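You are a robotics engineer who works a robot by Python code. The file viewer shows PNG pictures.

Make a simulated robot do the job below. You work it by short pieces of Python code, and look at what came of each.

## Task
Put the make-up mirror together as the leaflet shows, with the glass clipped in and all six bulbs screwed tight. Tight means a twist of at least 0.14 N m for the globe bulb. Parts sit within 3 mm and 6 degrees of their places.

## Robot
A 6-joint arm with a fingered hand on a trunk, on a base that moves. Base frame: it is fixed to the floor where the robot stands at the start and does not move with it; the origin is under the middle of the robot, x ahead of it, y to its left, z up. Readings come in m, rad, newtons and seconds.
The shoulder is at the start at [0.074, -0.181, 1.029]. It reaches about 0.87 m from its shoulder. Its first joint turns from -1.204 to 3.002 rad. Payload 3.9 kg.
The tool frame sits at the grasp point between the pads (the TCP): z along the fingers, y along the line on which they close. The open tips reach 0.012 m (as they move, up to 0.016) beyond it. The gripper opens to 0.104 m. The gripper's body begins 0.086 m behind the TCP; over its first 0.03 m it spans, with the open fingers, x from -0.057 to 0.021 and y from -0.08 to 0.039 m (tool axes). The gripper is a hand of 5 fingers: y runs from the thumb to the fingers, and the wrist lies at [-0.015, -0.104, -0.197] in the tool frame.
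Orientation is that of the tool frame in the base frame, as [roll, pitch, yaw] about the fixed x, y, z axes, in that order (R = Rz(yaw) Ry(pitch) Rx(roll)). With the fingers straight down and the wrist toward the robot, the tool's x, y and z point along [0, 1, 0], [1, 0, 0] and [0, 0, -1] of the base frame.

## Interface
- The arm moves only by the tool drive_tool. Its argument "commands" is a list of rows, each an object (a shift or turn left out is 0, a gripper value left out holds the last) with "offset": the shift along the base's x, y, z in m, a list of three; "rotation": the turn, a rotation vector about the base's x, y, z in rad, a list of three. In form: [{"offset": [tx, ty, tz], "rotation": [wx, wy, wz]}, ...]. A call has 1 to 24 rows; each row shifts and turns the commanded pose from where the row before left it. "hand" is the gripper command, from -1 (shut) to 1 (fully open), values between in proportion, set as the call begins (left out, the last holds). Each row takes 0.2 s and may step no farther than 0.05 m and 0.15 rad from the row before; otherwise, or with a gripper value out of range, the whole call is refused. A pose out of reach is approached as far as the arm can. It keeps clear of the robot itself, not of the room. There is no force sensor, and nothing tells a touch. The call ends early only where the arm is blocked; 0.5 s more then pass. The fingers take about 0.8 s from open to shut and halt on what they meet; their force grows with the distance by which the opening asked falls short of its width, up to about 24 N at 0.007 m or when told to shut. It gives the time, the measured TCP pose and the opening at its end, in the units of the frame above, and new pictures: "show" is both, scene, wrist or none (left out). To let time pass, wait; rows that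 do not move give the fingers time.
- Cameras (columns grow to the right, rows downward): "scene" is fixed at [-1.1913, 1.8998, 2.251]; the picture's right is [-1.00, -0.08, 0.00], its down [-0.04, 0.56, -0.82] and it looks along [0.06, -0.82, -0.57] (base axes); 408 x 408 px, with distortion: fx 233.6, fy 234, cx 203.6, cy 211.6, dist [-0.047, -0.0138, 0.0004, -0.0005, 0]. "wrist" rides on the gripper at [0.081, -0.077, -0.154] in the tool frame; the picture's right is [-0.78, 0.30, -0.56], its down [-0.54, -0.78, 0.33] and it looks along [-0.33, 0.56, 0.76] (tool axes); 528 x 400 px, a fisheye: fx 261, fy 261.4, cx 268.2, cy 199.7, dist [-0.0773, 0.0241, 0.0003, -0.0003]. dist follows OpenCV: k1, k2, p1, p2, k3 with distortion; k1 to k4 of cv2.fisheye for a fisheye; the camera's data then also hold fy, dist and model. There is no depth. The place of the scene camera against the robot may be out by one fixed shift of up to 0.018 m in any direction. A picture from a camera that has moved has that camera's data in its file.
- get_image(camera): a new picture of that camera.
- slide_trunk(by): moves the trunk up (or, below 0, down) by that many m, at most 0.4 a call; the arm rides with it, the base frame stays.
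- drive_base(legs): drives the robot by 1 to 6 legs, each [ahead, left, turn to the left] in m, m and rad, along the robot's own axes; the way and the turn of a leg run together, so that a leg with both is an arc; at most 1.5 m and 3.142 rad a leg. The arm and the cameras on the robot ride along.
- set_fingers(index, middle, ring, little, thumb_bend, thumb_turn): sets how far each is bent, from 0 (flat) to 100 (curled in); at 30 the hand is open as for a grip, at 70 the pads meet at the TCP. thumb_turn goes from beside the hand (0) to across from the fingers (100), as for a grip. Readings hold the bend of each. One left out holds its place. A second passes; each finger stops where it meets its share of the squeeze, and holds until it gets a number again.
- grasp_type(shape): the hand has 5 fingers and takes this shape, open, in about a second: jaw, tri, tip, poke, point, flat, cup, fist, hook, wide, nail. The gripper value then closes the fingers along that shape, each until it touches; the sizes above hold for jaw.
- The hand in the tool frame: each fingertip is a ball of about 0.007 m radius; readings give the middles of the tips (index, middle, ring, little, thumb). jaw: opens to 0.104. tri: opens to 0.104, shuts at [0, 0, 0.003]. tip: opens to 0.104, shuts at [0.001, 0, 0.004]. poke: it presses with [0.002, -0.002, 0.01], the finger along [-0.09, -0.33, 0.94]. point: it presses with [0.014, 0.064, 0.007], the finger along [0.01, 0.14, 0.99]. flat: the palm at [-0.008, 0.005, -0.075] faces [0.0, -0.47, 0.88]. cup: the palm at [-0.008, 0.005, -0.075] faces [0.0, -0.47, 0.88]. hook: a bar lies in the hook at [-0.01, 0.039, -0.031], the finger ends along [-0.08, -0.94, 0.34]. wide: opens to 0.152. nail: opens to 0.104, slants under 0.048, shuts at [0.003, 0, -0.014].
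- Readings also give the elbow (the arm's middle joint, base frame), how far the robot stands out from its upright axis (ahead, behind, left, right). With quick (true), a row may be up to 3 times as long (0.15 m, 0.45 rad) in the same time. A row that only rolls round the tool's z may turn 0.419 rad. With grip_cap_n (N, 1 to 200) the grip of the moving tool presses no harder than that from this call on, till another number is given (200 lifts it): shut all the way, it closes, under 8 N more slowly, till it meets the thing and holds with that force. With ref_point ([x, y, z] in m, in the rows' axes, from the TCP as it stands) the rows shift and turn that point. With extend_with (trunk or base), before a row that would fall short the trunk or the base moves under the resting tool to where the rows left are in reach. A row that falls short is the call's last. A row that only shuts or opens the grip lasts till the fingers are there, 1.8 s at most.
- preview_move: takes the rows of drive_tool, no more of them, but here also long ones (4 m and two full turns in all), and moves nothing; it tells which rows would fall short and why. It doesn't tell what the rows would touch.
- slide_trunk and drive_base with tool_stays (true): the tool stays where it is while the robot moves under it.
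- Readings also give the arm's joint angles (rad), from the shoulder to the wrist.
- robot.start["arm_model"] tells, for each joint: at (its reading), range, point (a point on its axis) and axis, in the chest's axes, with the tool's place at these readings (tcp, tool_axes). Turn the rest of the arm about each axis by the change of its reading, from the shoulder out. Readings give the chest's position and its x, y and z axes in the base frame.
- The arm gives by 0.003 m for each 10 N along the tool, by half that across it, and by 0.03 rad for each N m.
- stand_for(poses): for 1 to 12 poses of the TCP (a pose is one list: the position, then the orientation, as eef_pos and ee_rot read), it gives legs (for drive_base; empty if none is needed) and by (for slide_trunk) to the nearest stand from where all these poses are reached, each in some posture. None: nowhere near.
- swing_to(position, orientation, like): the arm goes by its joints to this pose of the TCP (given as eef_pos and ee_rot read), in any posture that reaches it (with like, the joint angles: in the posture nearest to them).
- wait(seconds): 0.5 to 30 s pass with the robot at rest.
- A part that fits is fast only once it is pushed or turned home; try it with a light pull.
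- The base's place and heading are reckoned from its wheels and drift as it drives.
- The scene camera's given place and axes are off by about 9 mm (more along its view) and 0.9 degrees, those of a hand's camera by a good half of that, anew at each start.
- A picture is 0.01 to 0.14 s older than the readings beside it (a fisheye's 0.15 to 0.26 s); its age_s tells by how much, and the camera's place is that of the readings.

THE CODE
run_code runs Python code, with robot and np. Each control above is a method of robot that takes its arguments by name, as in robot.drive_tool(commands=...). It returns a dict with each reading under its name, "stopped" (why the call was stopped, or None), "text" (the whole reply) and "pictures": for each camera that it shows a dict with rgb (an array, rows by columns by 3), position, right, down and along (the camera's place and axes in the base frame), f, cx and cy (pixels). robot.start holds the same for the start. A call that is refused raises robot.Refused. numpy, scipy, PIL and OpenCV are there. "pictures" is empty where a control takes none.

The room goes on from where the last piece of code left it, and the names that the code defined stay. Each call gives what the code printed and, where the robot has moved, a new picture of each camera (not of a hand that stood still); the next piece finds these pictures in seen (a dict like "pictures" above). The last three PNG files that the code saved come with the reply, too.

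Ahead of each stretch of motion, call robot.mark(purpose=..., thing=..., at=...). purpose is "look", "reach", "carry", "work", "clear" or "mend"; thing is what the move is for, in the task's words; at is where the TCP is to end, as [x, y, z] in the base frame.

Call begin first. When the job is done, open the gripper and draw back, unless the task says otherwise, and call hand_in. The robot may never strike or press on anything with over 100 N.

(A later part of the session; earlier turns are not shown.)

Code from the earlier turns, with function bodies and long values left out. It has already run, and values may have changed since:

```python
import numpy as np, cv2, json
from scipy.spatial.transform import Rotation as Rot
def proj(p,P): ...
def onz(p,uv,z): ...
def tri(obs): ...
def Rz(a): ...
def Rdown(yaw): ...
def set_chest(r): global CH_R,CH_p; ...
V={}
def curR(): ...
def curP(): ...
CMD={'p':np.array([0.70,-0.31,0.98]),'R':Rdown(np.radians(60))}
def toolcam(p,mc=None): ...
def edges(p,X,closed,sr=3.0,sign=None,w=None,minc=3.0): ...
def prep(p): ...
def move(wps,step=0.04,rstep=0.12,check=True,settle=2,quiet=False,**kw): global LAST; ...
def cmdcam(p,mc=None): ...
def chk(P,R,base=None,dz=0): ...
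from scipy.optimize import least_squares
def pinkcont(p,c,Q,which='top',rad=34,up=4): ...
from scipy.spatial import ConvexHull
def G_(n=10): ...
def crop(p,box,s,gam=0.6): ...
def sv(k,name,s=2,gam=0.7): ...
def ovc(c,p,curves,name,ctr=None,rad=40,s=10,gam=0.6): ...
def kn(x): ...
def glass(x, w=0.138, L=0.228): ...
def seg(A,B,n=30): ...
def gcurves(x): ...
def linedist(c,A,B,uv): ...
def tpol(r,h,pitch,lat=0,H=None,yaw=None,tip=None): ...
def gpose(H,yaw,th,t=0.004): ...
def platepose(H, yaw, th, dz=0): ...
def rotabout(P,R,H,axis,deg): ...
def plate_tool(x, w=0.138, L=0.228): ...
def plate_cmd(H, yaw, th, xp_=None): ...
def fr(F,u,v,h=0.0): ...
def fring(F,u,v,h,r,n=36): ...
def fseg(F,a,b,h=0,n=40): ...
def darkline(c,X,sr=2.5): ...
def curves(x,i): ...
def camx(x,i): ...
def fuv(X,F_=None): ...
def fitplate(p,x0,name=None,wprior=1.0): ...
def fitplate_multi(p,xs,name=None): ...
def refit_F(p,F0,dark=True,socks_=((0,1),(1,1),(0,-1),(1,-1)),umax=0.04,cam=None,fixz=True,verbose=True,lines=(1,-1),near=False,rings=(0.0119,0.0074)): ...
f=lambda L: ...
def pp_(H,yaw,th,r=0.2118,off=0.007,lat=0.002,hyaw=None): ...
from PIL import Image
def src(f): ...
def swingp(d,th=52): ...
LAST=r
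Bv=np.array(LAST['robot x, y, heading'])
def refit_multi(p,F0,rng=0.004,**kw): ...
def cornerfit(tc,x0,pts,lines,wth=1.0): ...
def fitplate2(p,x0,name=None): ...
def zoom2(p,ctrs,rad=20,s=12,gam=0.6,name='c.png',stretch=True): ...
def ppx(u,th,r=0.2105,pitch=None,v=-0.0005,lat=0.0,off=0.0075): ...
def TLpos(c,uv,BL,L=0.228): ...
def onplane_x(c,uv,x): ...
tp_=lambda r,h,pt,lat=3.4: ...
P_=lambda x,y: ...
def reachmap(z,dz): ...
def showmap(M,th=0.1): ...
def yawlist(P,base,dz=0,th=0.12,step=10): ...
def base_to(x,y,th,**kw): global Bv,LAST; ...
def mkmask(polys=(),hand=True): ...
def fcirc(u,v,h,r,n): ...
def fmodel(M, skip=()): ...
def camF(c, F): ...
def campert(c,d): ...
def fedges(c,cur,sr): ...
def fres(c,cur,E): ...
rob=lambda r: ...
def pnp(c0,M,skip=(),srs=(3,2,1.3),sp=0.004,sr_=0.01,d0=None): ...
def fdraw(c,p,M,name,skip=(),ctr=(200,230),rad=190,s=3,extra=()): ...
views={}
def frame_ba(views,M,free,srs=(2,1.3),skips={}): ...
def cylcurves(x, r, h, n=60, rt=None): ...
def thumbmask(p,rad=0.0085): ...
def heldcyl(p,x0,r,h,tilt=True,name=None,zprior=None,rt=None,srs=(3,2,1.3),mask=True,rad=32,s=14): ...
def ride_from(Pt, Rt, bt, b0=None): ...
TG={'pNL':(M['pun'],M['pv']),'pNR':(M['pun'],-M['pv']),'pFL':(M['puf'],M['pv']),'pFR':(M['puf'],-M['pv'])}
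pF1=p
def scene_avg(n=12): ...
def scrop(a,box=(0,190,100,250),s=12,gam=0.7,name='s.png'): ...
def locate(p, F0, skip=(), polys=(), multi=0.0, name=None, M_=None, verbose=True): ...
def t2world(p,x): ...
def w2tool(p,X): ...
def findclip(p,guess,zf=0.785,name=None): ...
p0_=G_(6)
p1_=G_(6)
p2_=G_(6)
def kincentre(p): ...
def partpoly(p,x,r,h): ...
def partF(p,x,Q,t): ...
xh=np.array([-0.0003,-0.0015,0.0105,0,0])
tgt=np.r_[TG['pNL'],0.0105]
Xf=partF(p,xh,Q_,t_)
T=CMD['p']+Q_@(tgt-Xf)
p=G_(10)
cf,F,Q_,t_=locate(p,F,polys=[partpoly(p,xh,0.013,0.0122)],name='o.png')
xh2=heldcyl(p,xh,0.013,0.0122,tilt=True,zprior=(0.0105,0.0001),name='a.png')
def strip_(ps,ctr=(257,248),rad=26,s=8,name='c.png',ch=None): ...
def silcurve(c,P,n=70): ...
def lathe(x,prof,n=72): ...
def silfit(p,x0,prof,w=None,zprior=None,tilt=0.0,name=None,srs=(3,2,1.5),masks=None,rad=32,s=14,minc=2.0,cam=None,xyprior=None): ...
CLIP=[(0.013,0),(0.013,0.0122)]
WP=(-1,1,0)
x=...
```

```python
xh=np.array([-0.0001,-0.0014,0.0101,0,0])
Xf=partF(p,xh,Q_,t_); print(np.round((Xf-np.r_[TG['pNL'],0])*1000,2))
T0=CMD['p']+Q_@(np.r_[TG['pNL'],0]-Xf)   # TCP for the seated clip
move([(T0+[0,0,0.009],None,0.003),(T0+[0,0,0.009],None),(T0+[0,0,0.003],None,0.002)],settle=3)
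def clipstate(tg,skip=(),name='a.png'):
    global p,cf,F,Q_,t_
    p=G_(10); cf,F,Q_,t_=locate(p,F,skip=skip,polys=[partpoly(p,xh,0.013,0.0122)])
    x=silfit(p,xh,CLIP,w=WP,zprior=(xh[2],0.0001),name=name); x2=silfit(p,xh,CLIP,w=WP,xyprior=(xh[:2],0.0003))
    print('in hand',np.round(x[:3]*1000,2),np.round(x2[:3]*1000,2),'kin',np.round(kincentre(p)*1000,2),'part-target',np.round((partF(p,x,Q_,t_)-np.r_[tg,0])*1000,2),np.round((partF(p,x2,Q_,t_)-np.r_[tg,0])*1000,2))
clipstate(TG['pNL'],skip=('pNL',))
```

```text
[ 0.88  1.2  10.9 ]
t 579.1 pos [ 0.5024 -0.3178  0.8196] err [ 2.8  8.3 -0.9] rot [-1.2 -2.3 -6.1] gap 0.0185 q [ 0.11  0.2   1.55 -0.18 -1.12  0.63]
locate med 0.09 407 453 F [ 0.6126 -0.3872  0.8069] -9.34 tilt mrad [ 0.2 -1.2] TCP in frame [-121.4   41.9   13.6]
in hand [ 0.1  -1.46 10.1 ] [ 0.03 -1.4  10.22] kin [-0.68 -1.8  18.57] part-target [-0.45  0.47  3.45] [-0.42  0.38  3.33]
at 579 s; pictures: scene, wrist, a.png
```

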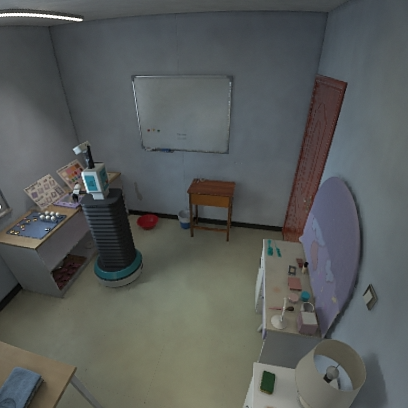

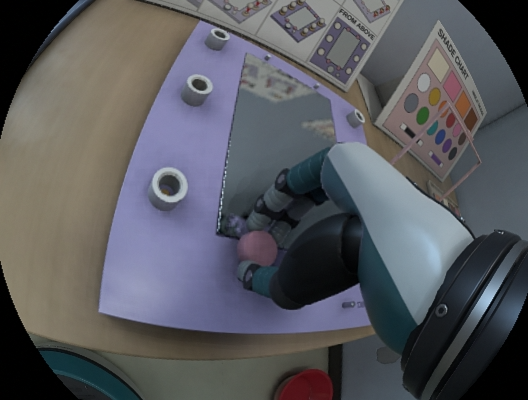

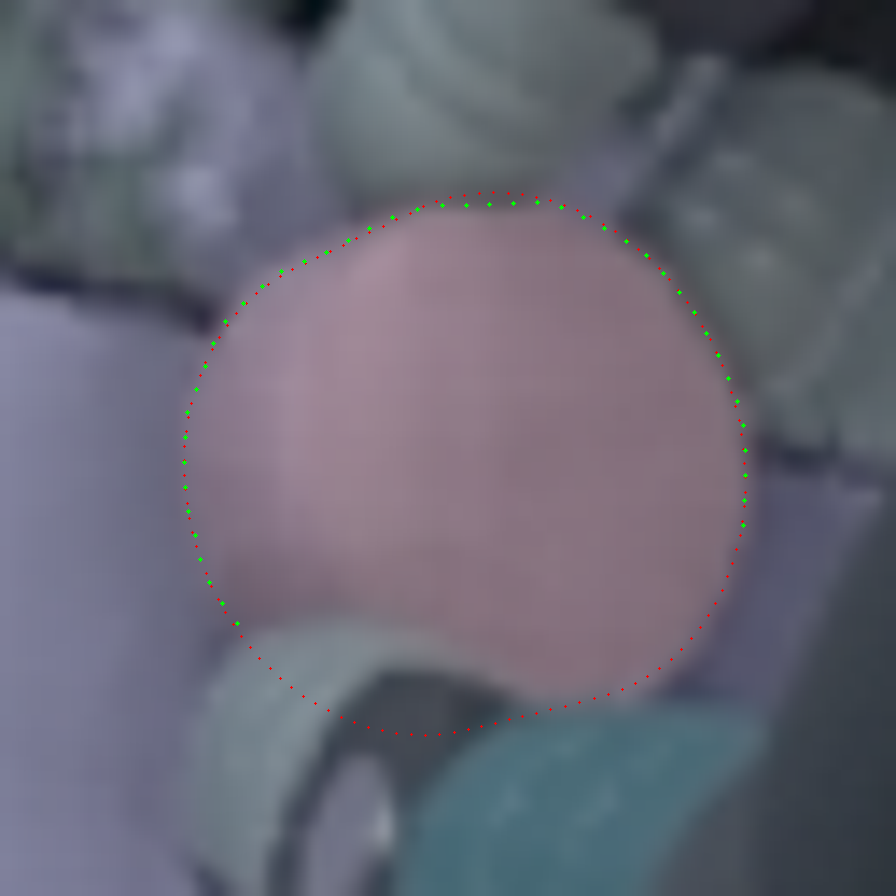

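```python
robot.mark(purpose='work',thing='clip',at=list(T0))
move([(T0+[0,0,-0.0025],None,0.002)],settle=3)
clipstate(TG['pNL'],skip=('pNL',))
```

```text
t 580.4 pos [ 0.5013 -0.3188  0.8155] err [1.7 7.3 0.5] rot [ 3.3 -2.4 -5.1] gap 0.0186 q [ 0.11  0.2   1.54 -0.17 -1.11  0.63]
locate med 0.09 413 450 F [ 0.6129 -0.3874  0.8039] -9.32 tilt mrad [1.5 1.8] TCP in frame [-121.8   42.1   11.1]
in hand [-0.02 -1.29 10.1 ] [-0.01 -1.34 10.04] kin [-0.69 -2.13 18.86] part-target [-0.67  0.5   0.95] [-0.71  0.53  1.01]
at 580 s; pictures: scene, wrist, a.png
```

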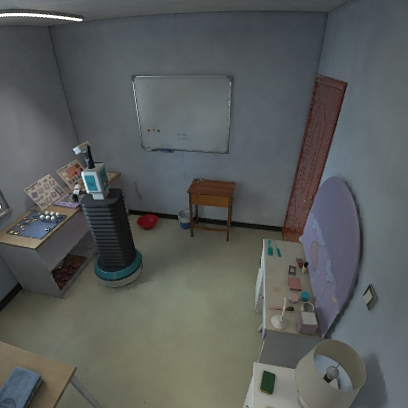

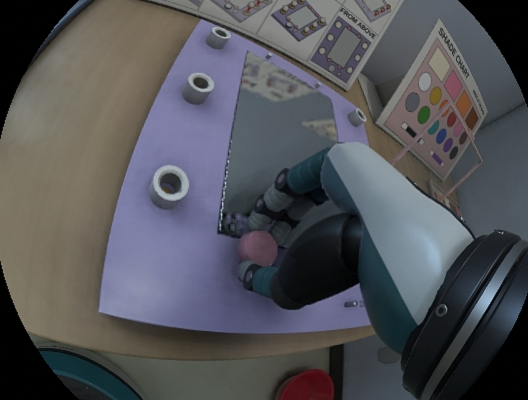

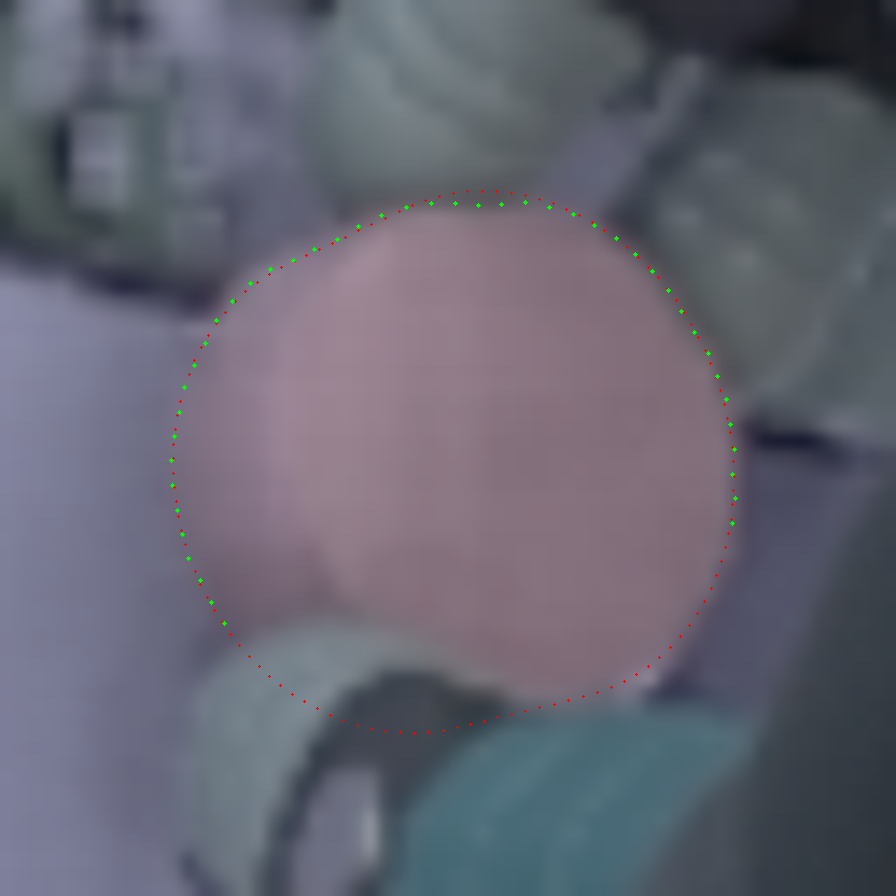

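```python
move([(T0+[0,0,0.0027],None,0.002)],settle=3)
clipstate(TG['pNL'],skip=('pNL',))
```

```text
t 582.1 pos [ 0.5031 -0.3181  0.817 ] err [ 3.5  8.  -3.2] rot [-0.8 -3.6 -6.1] gap 0.0197 q [ 0.11  0.19  1.55 -0.18 -1.11  0.63]
locate med 0.12 405 446 F [ 0.6127 -0.3879  0.8077] -9.35 tilt mrad [ 0.4 -0.6] TCP in frame [-121.6   42.6   12.4]
in hand [-0.56 -1.11 10.1 ] [-0.35 -1.35  9.65] kin [-0.41 -1.34 18.3 ] part-target [-0.56  0.39  2.31] [-0.73  0.67  2.76]
at 582 s; pictures: scene, wrist, a.png
```

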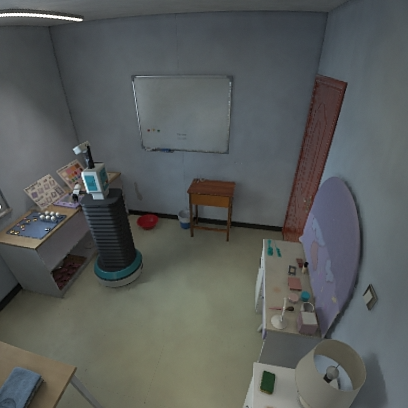

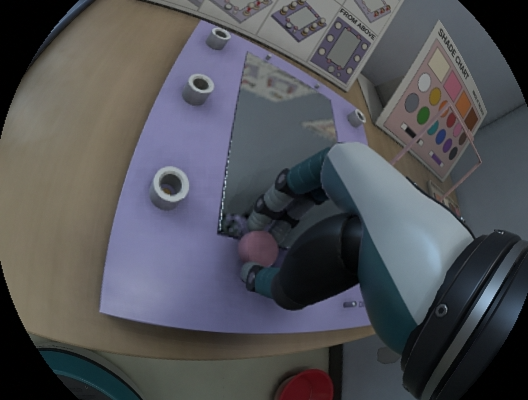

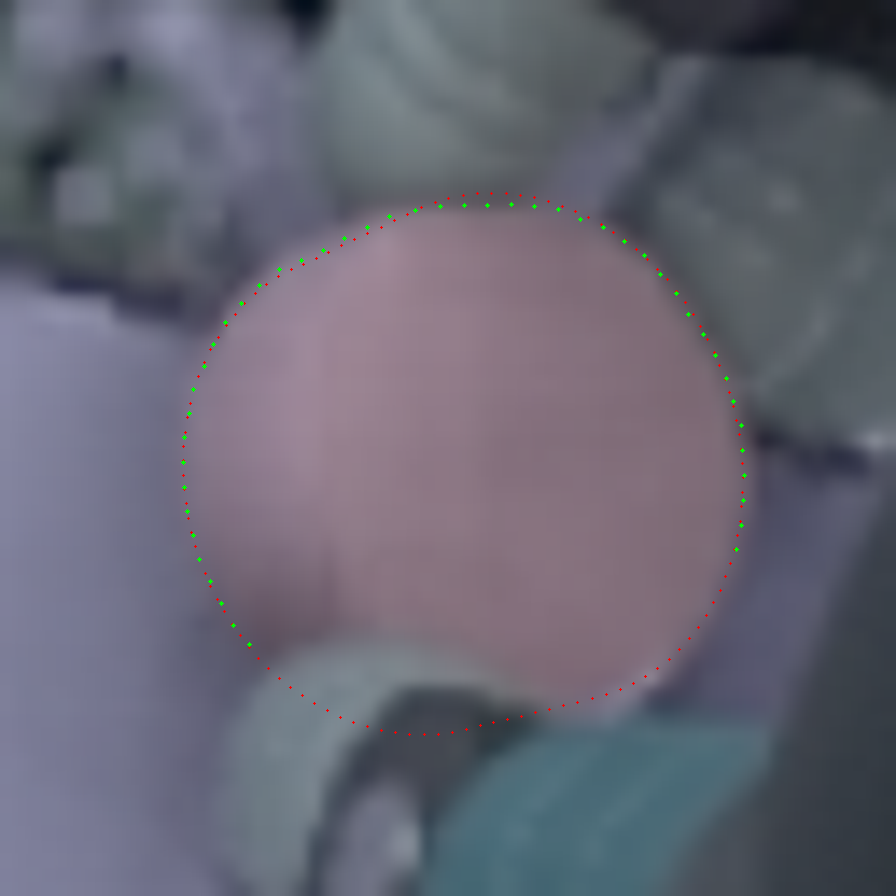

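```python
move([(T0+[0,0,0.0003],None,0.003)],settle=0,quiet=True)
move([],check=False,settle=2,hand=-0.3,quiet=True)
move([(T0+[0,0,0.02],None,0.01)],settle=3)
def seated(tg,prof=CLIP,w=WP,skip=(),name='a.png',masks=None,rad=32,s=14,r=0.013,h=0.0122,new=True):
    global p,cf,F,Q_,t_
    if new: p=G_(10)
    X=np.r_[tg,0]; xt=w2tool(p,Q_@X+t_)
    cf,F,Q_,t_=locate(p,F,skip=skip,polys=[partpoly(p,xt,r,h)])
    xt=w2tool(p,Q_@X+t_)
    xa=silfit(p,np.r_[xt,0,0],prof,w=w,zprior=(xt[2],0.00005),name=name,masks=masks,rad=rad,s=s); m=silfit.med
    xb=silfit(p,np.r_[xt,0,0],prof,w=w,xyprior=(xt[:2],0.00005),masks=masks)
    print('if down: off',np.round((partF(p,xa,Q_,t_)-X)*1000,2),round(m,2),' if centred:',np.round((partF(p,xb,Q_,t_)-X)*1000,2),round(silfit.med,2))
seated(TG['pNL'],skip=('pNL',))
```

```text
t 585.4 pos [ 0.5014 -0.3184  0.8371] err [ 1.8  7.7 -0.4] rot [-0.8 -3.6 -6.1] gap 0.0364 q [ 0.11  0.2   1.61 -0.16 -1.18  0.62]
locate med 0.08 403 441 F [ 0.6136 -0.3878  0.8061] -9.36 tilt mrad [ 0.5 -1.3] TCP in frame [-122.5   42.3   31.3]
if down: off [0.02 0.35 0.01] 0.12  if centred: [ 0.04  0.04 -0.38] 0.12
at 585 s; pictures: scene, wrist, a.png
```

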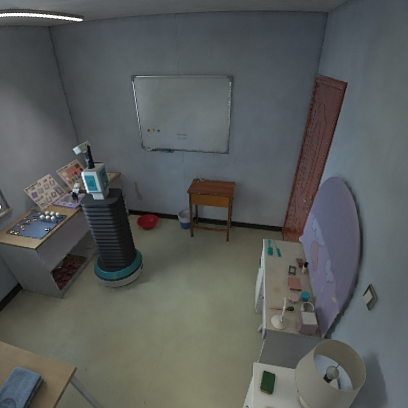

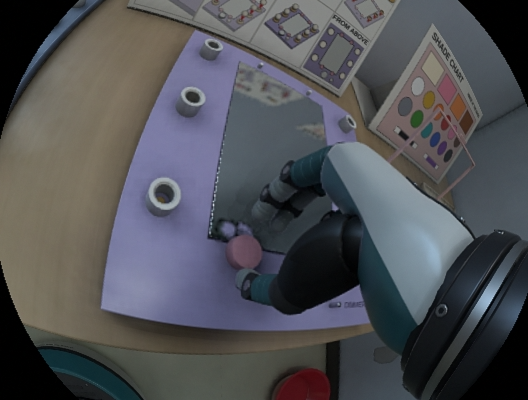

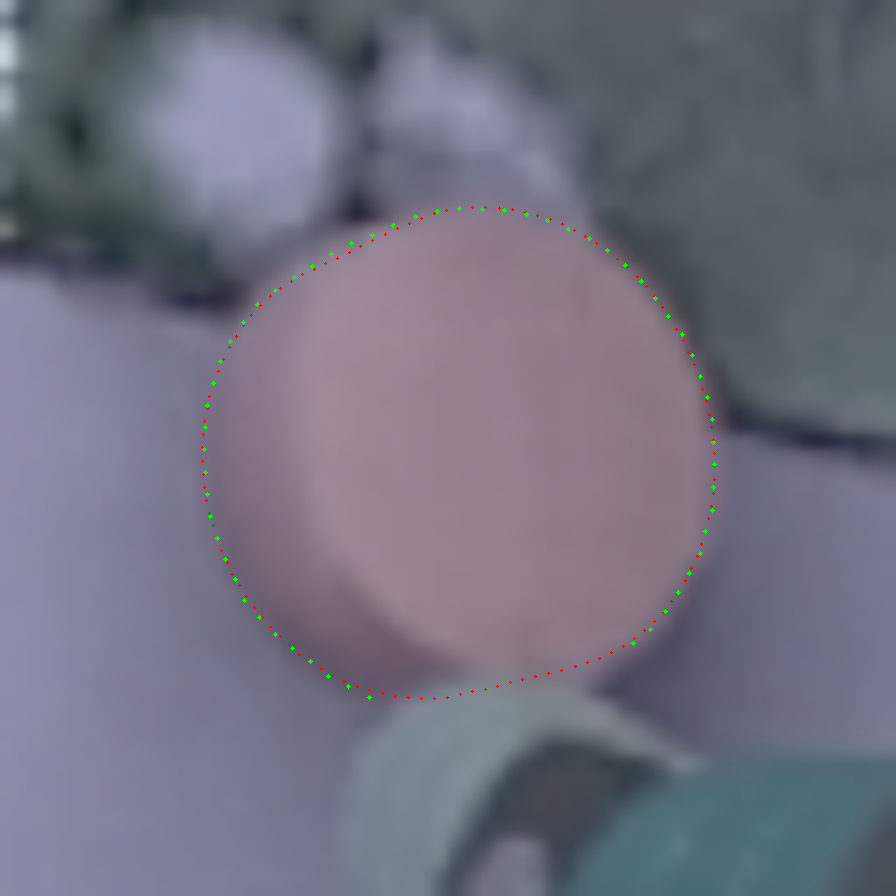

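```python
def tcp_for(Xf,xt=(0,0,0),R=None):
    R=CMD['R'] if R is None else R; return Q_@np.array(Xf,float)+t_-R@np.array(xt,float)
Tp=tcp_for(np.r_[TG['pNL'],0.0122],(0,0.001,0.0105)); print(Tp,CMD['p'])
robot.mark(purpose='work',thing='clip',at=list(Tp))
move([(Tp+[0,0,0.006],None,0.001)],settle=0,hand=-0.95,grip_cap_n=12,quiet=True)
move([(Tp+[0,0,0.001],None,0.003),(Tp+[0,0,-0.0065],None,0.002)],settle=3)
p=G_(10); print(LAST['fingertips']); Fk=F.copy(); Qk,tk=Q_.copy(),t_.copy()
cf,F2,Q2,t2=locate(p,F+[0,0,-0.005,0],skip=('pNL',),polys=[partpoly(p,(0,0,0.023),0.013,0.0122)]); print('deflection mm',(Fk[2]-F2[2])*1000)
zoom2(p,[(250,250)],rad=45,s=9,gam=0.8)
```

```text
[ 0.4989 -0.326   0.8288] [ 0.4996 -0.3261  0.8375]
t 589.7 pos [ 0.5012 -0.3186  0.8274] err [2.3 7.4 5.1] rot [ -3.2 -14.8  -5.1] gap 0.003 q [ 0.11  0.2   1.58 -0.17 -1.13  0.63]
[[0.0082, 0.0058, 0.003], [-0.0083, 0.0087, 0.0041], [-0.0249, -0.0065, -0.0561], [-0.0369, -0.0091, -0.0615], [-0.0004, -0.0099, 0.0022]]
locate med 0.19 231 338 F [ 0.6119 -0.3865  0.8005] -9.37 tilt mrad [-10.8   5.9] TCP in frame [-121.1   41.2   21.9]
deflection mm 5.6655976244156525
box origin 205 205 scale 9
at 590 s; pictures: scene, wrist, c.png
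```

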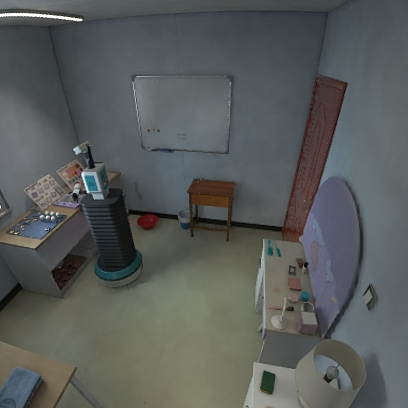

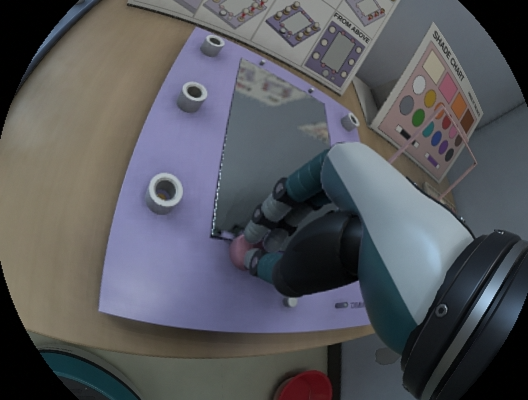

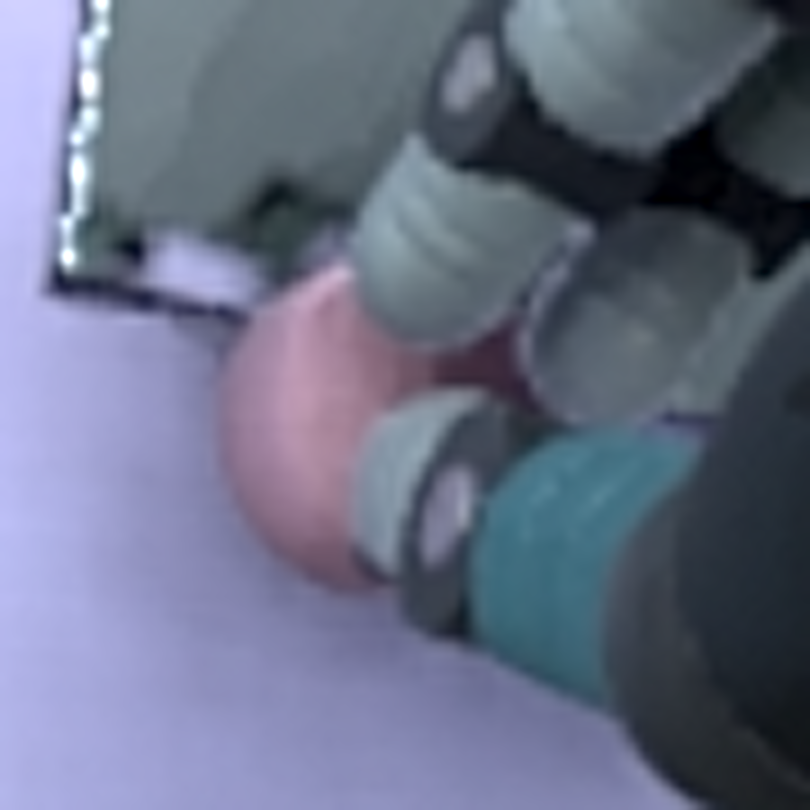

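```python
Tg0=tcp_for(np.r_[TG['pNL'],0.0],(0,-0.0005,0.0110))
move([(Tp+[0,0,0.004],None,0.006)],settle=0,quiet=True)
move([(Tp+[0,0,0.006],None,0.001)],settle=0,hand=-0.25,grip_cap_n=200,quiet=True)
move([(Tg0,None,0.007)],settle=2)
seated(TG['pNL'],skip=('pNL',))
move([],check=False,settle=3,hand=-1,grip_cap_n=7)
seated(TG['pNL'],skip=('pNL',))
move([(Tg0+[0,0,0.003],None,0.0015)],settle=3)
seated(TG['pNL'],skip=('pNL',))
```

```text
t 592.5 pos [ 0.5041 -0.3195  0.8161] err [ 3.9  7.2 -1. ] rot [-0.2 -0.4 -9.1] gap 0.0386 q [ 0.12  0.2   1.54 -0.17 -1.11  0.63]
locate med 0.09 413 449 F [ 0.6118 -0.3866  0.8058] -9.34 tilt mrad [ 0.6 -0.5] TCP in frame [-119.8   41.1   11.3]
if down: off [-0.39  0.26  0.01] 0.14  if centred: [-0.05 -0.   -0.51] 0.21
t 594.5 pos [ 0.5039 -0.3194  0.8159] err [ 3.7  7.3 -1.2] rot [ 0.3  0.5 -6.1] gap 0.0195 q [ 0.12  0.2   1.54 -0.17 -1.11  0.63]
locate med 0.1 407 448 F [ 0.6124 -0.3869  0.8061] -9.35 tilt mrad [-0.7  0.6] TCP in frame [-120.5   41.2   11. ]
if down: off [-0.21  0.34  0.  ] 0.12  if centred: [ 0.    0.02 -0.54] 0.13
t 595.6 pos [ 0.503  -0.319   0.8178] err [ 2.8  7.7 -2.3] rot [-0.7 -1.4 -6.1] gap 0.0188 q [ 0.11  0.2   1.55 -0.17 -1.11  0.63]
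locate med 0.08 402 448 F [ 0.6126 -0.3869  0.8082] -9.35 tilt mrad [ 0.4 -0.6] TCP in frame [-120.7   41.2   12. ]
if down: off [-0.3   0.42 -0.  ] 0.12  if centred: [-0.01  0.   -0.74] 0.12
at 596 s; pictures: scene, wrist, a.png
```

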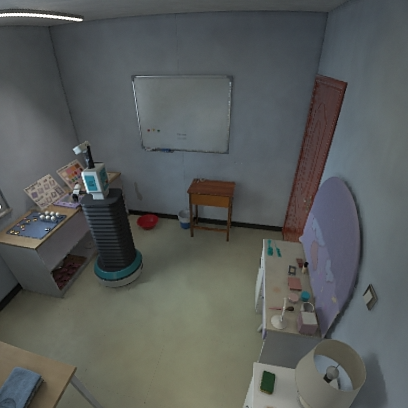

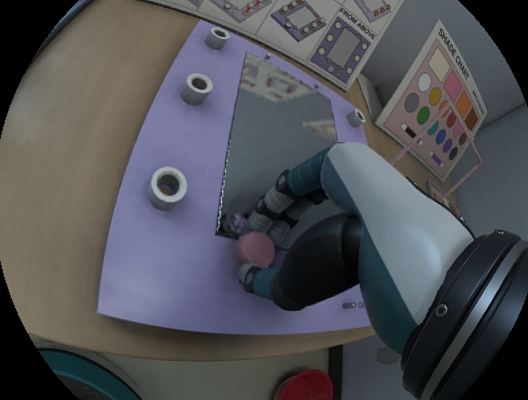

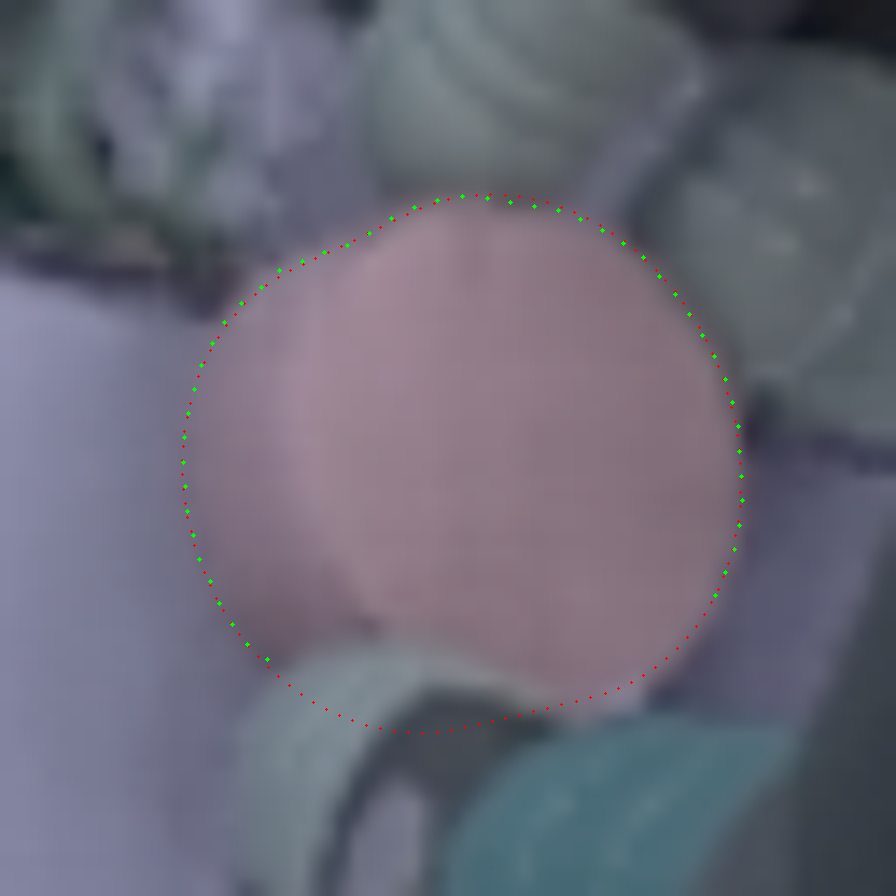

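```python
print(LAST['trunk travel left (down, up)'])
for dz in (0,-0.05,-0.09):
    print('dz',dz)
    for P in [(0.45,-0.40),(0.47,-0.48),(0.5,-0.58),(0.47,-0.64),(0.42,-0.68),(0.55,-0.56)]:
        y1=dict(yawlist((*P,0.795),(0,0,0),dz,step=15)); y2=dict(yawlist((*P,0.92),(0,0,0),dz,step=15))
        print('  ',P,[(a,min(y1[a],y2[a])) for a in y1 if a in y2])
```

```text
[-0.419, 0.038]
dz 0
   (0.45, -0.4) [(-90, 0.21), (-75, 0.3), (-60, 0.32), (-45, 0.36), (-30, 0.42), (-15, 0.49), (0, 0.56), (15, 0.64), (30, 0.61), (45, 0.62), (60, 0.52), (75, 0.3)]
   (0.47, -0.48) [(-105, 0.22), (-90, 0.32), (-75, 0.43), (-60, 0.5), (-45, 0.54), (-30, 0.58), (-15, 0.53), (0, 0.54), (15, 0.57), (30, 0.48), (45, 0.16)]
   (0.5, -0.58) [(-60, 0.14), (-45, 0.23), (-30, 0.25), (-15, 0.16)]
   (0.47, -0.64) []
   (0.42, -0.68) []
   (0.55, -0.56) []
dz -0.05
   (0.45, -0.4) [(-75, 0.19), (-60, 0.28), (-45, 0.38), (-30, 0.47), (-15, 0.52), (0, 0.54), (15, 0.51), (30, 0.49), (45, 0.52), (60, 0.48), (75, 0.25)]
   (0.47, -0.48) [(-90, 0.2), (-75, 0.3), (-60, 0.41), (-45, 0.53), (-30, 0.65), (-15, 0.58), (0, 0.5), (15, 0.47), (30, 0.49), (45, 0.49), (60, 0.15)]
   (0.5, -0.58) [(-75, 0.29), (-60, 0.42), (-45, 0.49), (-30, 0.51), (-15, 0.46), (0, 0.31)]
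   (0.47, -0.64) [(-75, 0.18), (-60, 0.31), (-45, 0.37), (-30, 0.35), (-15, 0.22)]
   (0.42, -0.68) [(-75, 0.3), (-60, 0.4), (-45, 0.38), (-30, 0.31), (-15, 0.2)]
   (0.55, -0.56) [(-45, 0.21), (-30, 0.25), (-15, 0.18)]
dz -0.09
   (0.45, -0.4) [(-60, 0.17), (-45, 0.26), (-30, 0.4), (-15, 0.45), (0, 0.47), (15, 0.39), (30, 0.39), (45, 0.45), (60, 0.45), (75, 0.21)]
   (0.47, -0.48) [(-75, 0.2), (-60, 0.3), (-45, 0.43), (-30, 0.6), (-15, 0.49), (0, 0.4), (15, 0.38), (30, 0.42), (45, 0.5), (60, 0.3)]
   (0.5, -0.58) [(-90, 0.27), (-75, 0.44), (-60, 0.54), (-45, 0.64), (-30, 0.6), (-15, 0.54), (0, 0.49), (15, 0.23)]
   (0.47, -0.64) [(-90, 0.19), (-75, 0.38), (-60, 0.49), (-45, 0.53), (-30, 0.45), (-15, 0.42), (0, 0.19)]
   (0.42, -0.68) [(-90, 0.33), (-75, 0.48), (-60, 0.39), (-45, 0.27), (-30, 0.19), (-15, 0.2)]
   (0.55, -0.56) [(-75, 0.13), (-60, 0.3), (-45, 0.4), (-30, 0.43), (-15, 0.39), (0, 0.22)]
at 596 s; pictures: none, as the robot has not moved
```

```python
cA=campert(*views[250]); cB=campert(*views[256]); cC=campert(*views[255]); cD=campert(*views[253])
obs={'BL':[(cA,(80.0,164.5)),(cB,(144.5,47.0)),(cC,(117.3,99.3)),(cD,(63.8,170.3))],'TL':[(cA,(176,44)),(cC,(206.8,9.0)),(cD,(153.5,64.3))],'TR':[(cB,(408.5,58.8)),(cC,(336.3,110.3))]}
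for n,o in obs.items():
    X,r_=tri([(c_,np.array(uv)) for c_,uv in o]); print(n,np.round(X*1000),np.round(fr(F,*X),3),r_)
cE,_,_,_=locate(pF1,np.array([0.6149,-0.3856,0.8062,np.radians(-9.55)]))
print('BR',np.round(onz(cE,[(306,104.5)],-0.025)*1000),'BL',np.round(onz(cE,[(104,37)],-0.025)*1000))
```

```text
BL [186. 265. -24.] [ 0.839 -0.156  0.784] [array([-0.4, -0.4]), array([0.3, 0.2]), array([0.1, 0.4]), array([-0.1, -0.3])]
TL [329. 276. 238.] [ 0.982 -0.168  1.046] [array([0.1, 0.3]), array([-0.1,  0.2]), array([ 0.1, -0.5])]
TR [ 363. -139.  239.] [ 0.948 -0.584  1.047] [array([-0., -0.]), array([0., 0.])]
locate med 0.08 443 470 F [ 0.6149 -0.3856  0.8062] -9.56 tilt mrad [-0.5  0.5] TCP in frame [-126.2   21.5   98.8]
BR [[ 222. -154.  -25.]] BL [[184. 265. -25.]]
at 596 s; pictures: none, as the robot has not moved
```

```python
DONE={'pNL'}
def trunk(by,**kw):
    global LAST
    r=robot.slide_trunk(by=by,**kw); c0=np.array(LAST['chest position']); LAST=r; set_chest(r)
    if not kw.get('tool_stays'): CMD['p']=CMD['p']+np.array([0,0,by])
    print('trunk',r['stopped'],r['trunk travel left (down, up)'],'cmd-reading',np.round((CMD['p']-curP())*1000,1),np.round(1000*Rot.from_matrix(CMD['R']@curR().T).as_rotvec(),1))
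QA=np.array([0.818,0.198,0.785]); bt=np.array([0.10,0.04,1.04]); Rt=Rdown(np.radians(20))
Pl,Rl=ride_from(np.r_[QA[:2],0.935],Rt,bt); print(Pl,chk(Pl,Rl),chk(np.r_[QA[:2],0.795],Rt,bt,-0.09))
# swept path of the TCP during the base move
for s in np.linspace(0,1,6):
    b=Bv+(bt-Bv)*s; print(np.round(Rz(b[2]-Bv[2])@(Pl-[Bv[0],Bv[1],0])+[b[0],b[1],0],3),end=' ')
robot.mark(purpose='clear',thing='clip',at=list(Pl))
P0=CMD['p'].copy()
move([(P0-[0,0,0.001],None)],settle=1,hand=-0.22,grip_cap_n=200,quiet=True)
move([(P0+[0,0,0.03],None,0.015),(Pl,Rl)],step=0.045,settle=0)
robot.mark(purpose='reach',thing='clip',at=[0.818,0.198,0.795])
base_to(*bt); trunk(-0.09)
p=G_(10); sv(p['k'],'w.png')
```

```text
[ 0.5397 -0.5025  0.935 ] (np.float64(0.78), array([ 0.31,  0.66,  0.  ,  1.42,  0.27, -1.22,  0.63])) (np.float64(0.76), array([ 0.31,  0.6 ,  0.  ,  1.29,  0.22, -1.09,  0.61]))
[ 0.54  -0.503  0.935] [ 0.645 -0.381  0.935] [ 0.728 -0.246  0.935] [ 0.785 -0.101  0.935] [0.815 0.049 0.935] [0.818 0.198 0.935] t 598.7 pos [ 0.5442 -0.4965  0.9339] err [ 4.5  6.  -1.1] rot [ 1.2 -0.1 -2.9] gap 0.0409 q [ 0.32  0.64  1.43  0.24 -1.24  0.63]
t 601.7 stopped None pos [0.822  0.2036 0.9339] rot [3.141 0.003 1.909] gap 0.0409 q [ 0.32  0.64  0.    1.43  0.24 -1.24  0.63] bend [54.0, 54.0, 95.0, 96.0, 54.0, 100.0]
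base [0.1032, 0.0483, 1.029] [0.554, 0.3, 0.284, 0.599]
ridden cmd - reading [ 1.2 -6.6  1.1] [ 2.6  1.6 -2.1] None
trunk None [-0.329, 0.128] cmd-reading [ 1.1 -7.   0.7] [ 1.4  2.2 -0.1]
at 603 s; pictures: scene, wrist, w.png
```

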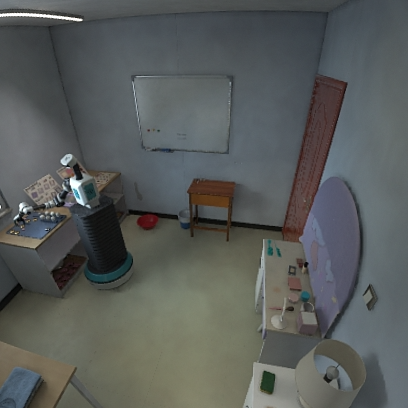

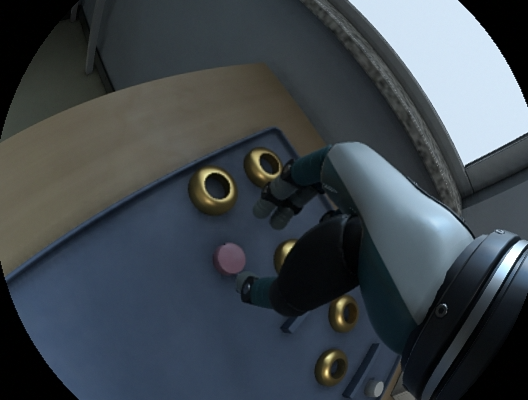

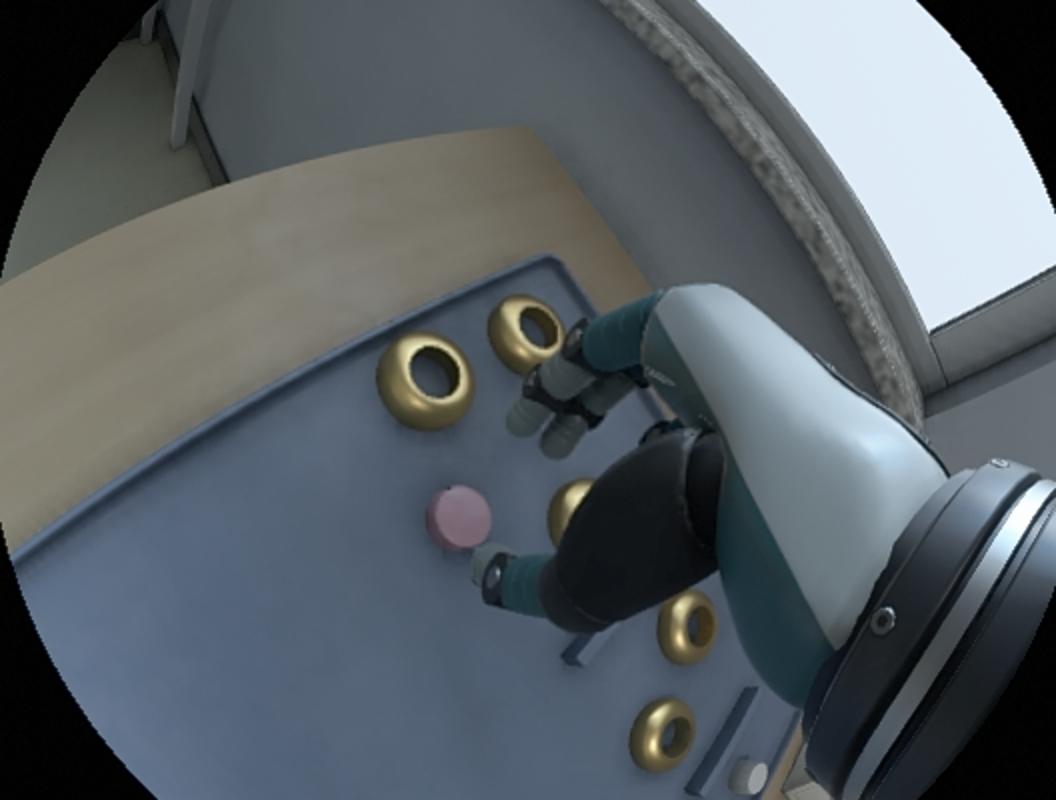

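```python
CLIP=[(0.0131,0),(0.0131,0.0122)]
def findclip(p,uv,zf=0.786,name='a.png'):
    c=cmdcam(p); Q0=onz(c,[uv],zf+0.0122)[0]
    e=pinkcont(p,c,Q0,'all'); X=onz(c,[e.mean(0)],zf+0.006)[0]; x0=np.r_[w2tool(p,np.r_[X[:2],zf]),0,0]
    xa=silfit(p,x0,CLIP,w=WP,zprior=(x0[2],0.00005),name=name,srs=(4,3,2,1.5)); m=silfit.med; xf=silfit(p,xa,CLIP,w=WP)
    print('clip',np.round(t2world(p,xa),4),round(m,2),'free z',np.round(t2world(p,xf),4)); return t2world(p,xa)
for k,uv in ((262,None),):
    pass
for k in sorted(V)[-22:]:
    q=V[k]
    if 0.835<q['cp'][2]<0.85 and q['cp'][1]>0.1: print(k,q['cp'],q['tcp']); findclip(q,(229,257))
```

```text
260 [0.613 0.236 0.845] [0.6145 0.2403 0.8454]
clip [0.6139 0.2382 0.786 ] 0.12 free z [0.6134 0.2384 0.7869]
264 [0.615 0.237 0.84 ] [0.614  0.2367 0.8381]
clip [0.61  0.239 0.786] 0.12 free z [0.6091 0.2394 0.788 ]
278 [0.8232 0.197  0.845 ] [0.8221 0.204  0.8443]
clip [0.8227 0.1961 0.786 ] 0.2 free z [0.8209 0.1971 0.7898]
at 603 s; pictures: a.png
```

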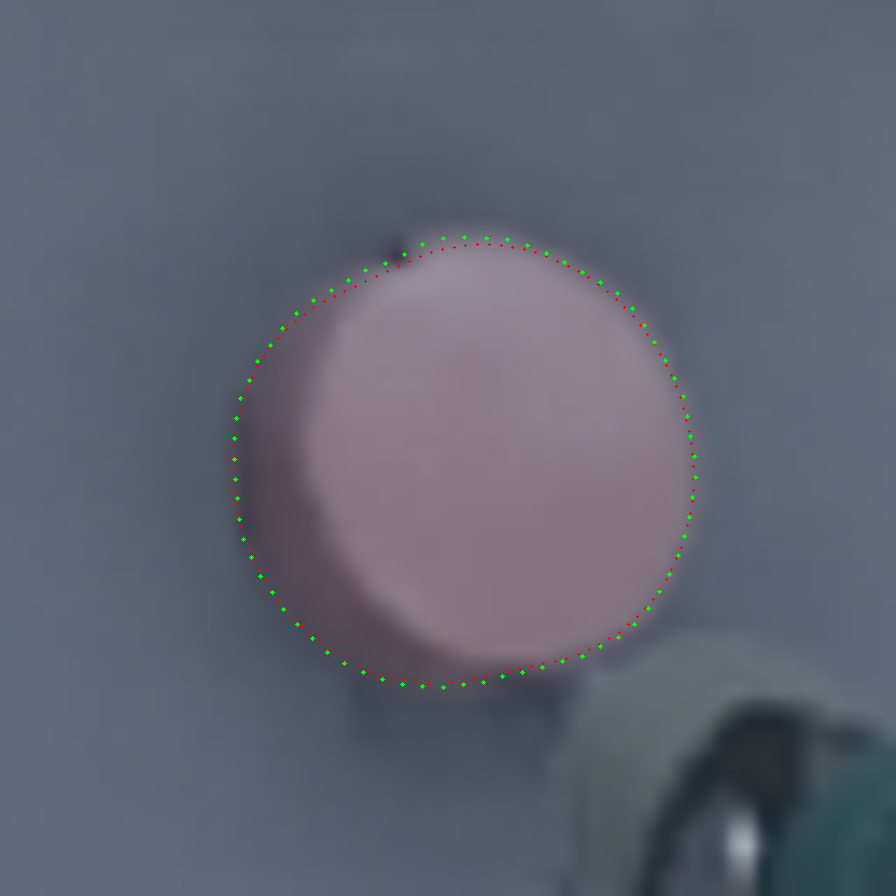

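```python
def pick(Qc,z,cap=12,off=(0.0002,-0.001),lift=0.016,thing='clip',place=None,hand=-1,nclose=3,box=(220,195,305,290)):
    global p0_,p1_,p2_
    Rg=CMD['R'].copy(); T=np.r_[(np.array(Qc)-off[0]*Rg[:,0]-off[1]*Rg[:,1])[:2],z]
    robot.mark(purpose='reach',thing=thing,at=list(T))
    move([(T+[0,0,0.018],Rg,0.02),(T+[0,0,0.004],Rg,0.008),(T,Rg,0.004)],settle=1)
    move([],check=False,settle=nclose,hand=hand,grip_cap_n=cap)
    p1_=G_(4)
    robot.mark(purpose='carry',thing=thing,at=list(place))
    move([(T+[0,0,lift],Rg,0.006)],settle=2)
    p2_=G_(6); print(np.round(np.array(LAST['fingertips'])[[0,1,4]]*1000,1).tolist())
    ims=[np.array(crop(q,box,6,0.6)) for q in (p1_,p2_)]; Image.fromarray(np.hstack(ims)).save('c.png')
pick([0.8218,0.1966,0.7878],0.7968,place=fr(F,*TG['pNR'],0.011))
print(np.round(silfit(p2_,[0,-0.001,0.0105,0,0],CLIP,w=WP,zprior=(0.0105,0.0001))*1000,2),np.round(kincentre(p2_)*1000,2))
```

```text
t 605.0 pos [0.8206 0.203  0.7958] err [-2.2  6.3 -1. ] rot [ 0.6 -4.7  4.1] gap 0.0412 q [ 0.3   0.6   1.37  0.2  -1.13  0.65]
t 606.2 pos [0.8208 0.2029 0.7965] err [-2.   6.2 -0.3] rot [-0.1 -2.8  3.1] gap 0.018 q [ 0.3   0.61  1.37  0.21 -1.13  0.65]
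t 607.5 pos [0.8212 0.2027 0.8122] err [-1.6  6.  -0.6] rot [-2.6 -1.6  3.1] gap 0.0206 q [ 0.3   0.62  1.41  0.22 -1.17  0.65]
[[8.9, 14.5, 4.3], [-8.7, 14.9, 3.9], [0.5, -20.2, 3.1]]
[ 0.72 -0.48 10.51 -0.    0.  ] [-0.27 -1.65 18.57]
at 608 s; pictures: scene, wrist, c.png
```

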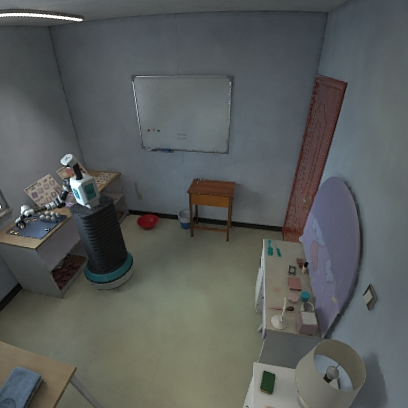

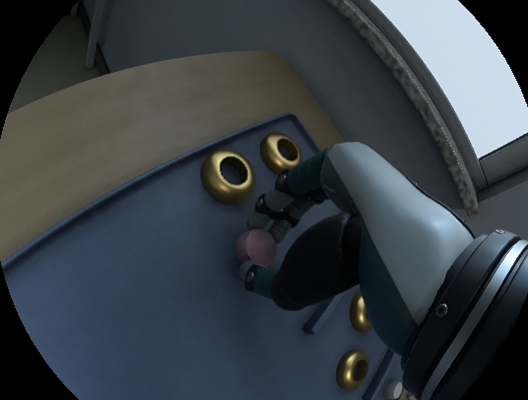

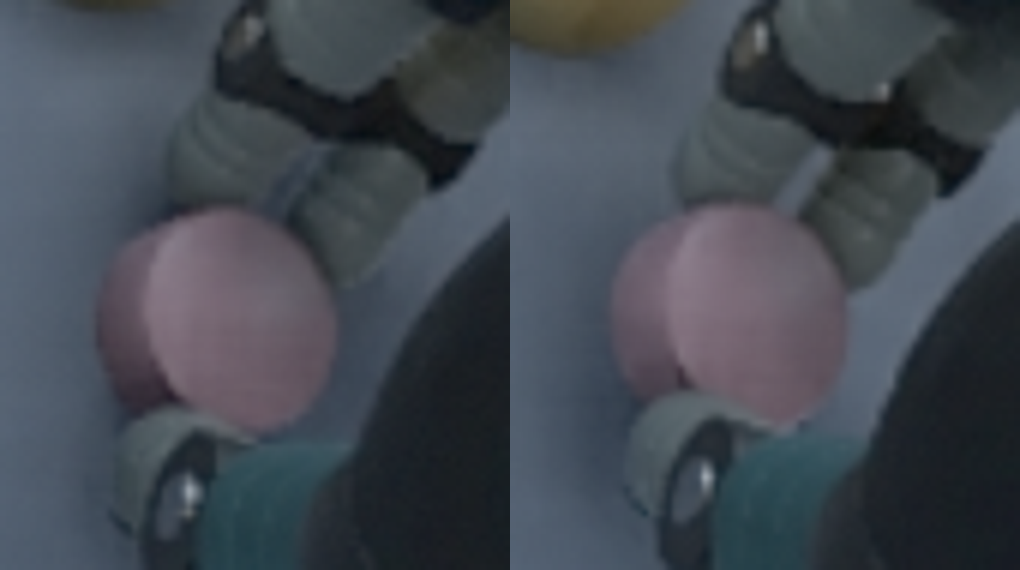

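```python
def carry_to(Tg,bt,yaw,z=0.90,mingap=0.012,pre=0.025):
    Rt=Rdown(np.radians(yaw)); Pl,Rl=ride_from(np.r_[Tg[:2],z],Rt,np.array(bt))
    print('margins',chk(Pl,Rl)[0],chk(np.r_[Tg[:2],0.815],Rt,bt)[0],'sweep xmax',max((Rz((bt[2]-Bv[2])*s)@(Pl-[Bv[0],Bv[1],0]))[0]+Bv[0]+(bt[0]-Bv[0])*s for s in np.linspace(0,1,11)).round(3))
    P0=CMD['p'].copy(); w=[(P0+[0,0,pre],CMD['R'],0.025)] if pre else []
    mid=P0+(Pl-P0)*0.25; mid[2]=max(P0[2]+pre,z-0.015)
    move(w+[(mid,CMD['R']),(Pl,Rl)],step=0.04,settle=0)
    assert LAST['finger_gap']>mingap
    base_to(*bt)
def skipset():
    sk=[n for n in DONE if n.startswith('p') or n in('shaft','peg')]
    for n in DONE:
        if n.startswith('c'): sk.append('s'+n[1:]+'b')
        if n.startswith('b'): sk+=['s'+n[1:]]
    return tuple(sk)
def inhand(p,prof,w,x0,name=None,sig=0.0004,**kw):
    kc=kincentre(p); x=silfit(p,x0,prof,w=w,xyprior=(kc[:2]+np.array([0.0002,0.0002]),sig),zprior=(x0[2],0.001),name=name,**kw)
    print('in hand',np.round(x[:3]*1000,2),'kin',np.round(kc*1000,2),'med',round(silfit.med,2)); return x
Tg=fr(F,*TG['pNR'])
carry_to(Tg,(0.06,0.05,-0.07),-42)
p=G_(10); xh=inhand(p,CLIP,WP,[0,-0.001,0.0105,0,0],name='a.png')
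cf,F,Q_,t_=locate(p,F,skip=skipset(),multi=0.01,polys=[partpoly(p,xh,0.013,0.0122)],name='o.png')
```

```text
margins 0.42 0.59 sweep xmax 0.719
t 609.2 pos [0.7027 0.2234 0.898 ] err [-2.1  4.8 -2. ] rot [ 4.  -7.7 -0.8] gap 0.0206 q [ 0.19  0.57  1.97  0.14 -1.6   0.78]
t 612.4 stopped None pos [ 0.5087 -0.3903  0.8987] rot [3.137 0.    0.881] gap 0.0191 q [ 0.19  0.57  0.    1.97  0.15 -1.6   0.77] bend [64.0, 64.0, 100.0, 100.0, 62.0, 100.0]
base [0.0594, 0.0432, -0.024] [0.505, 0.311, 0.284, 0.488]
ridden cmd - reading [-2.6 -4.   1.3] [2.9 3.5 4.8] None
in hand [ 0.14 -0.44 10.91] kin [-0.37 -1.78 18.64] med 0.14
locate med 0.08 466 512 F [ 0.6131 -0.3834  0.8064] -9.36 tilt mrad [ 1.4 -2.3] TCP in frame [-104.   -28.    93.6]
at 612 s; pictures: scene, wrist, a.png, o.png
```

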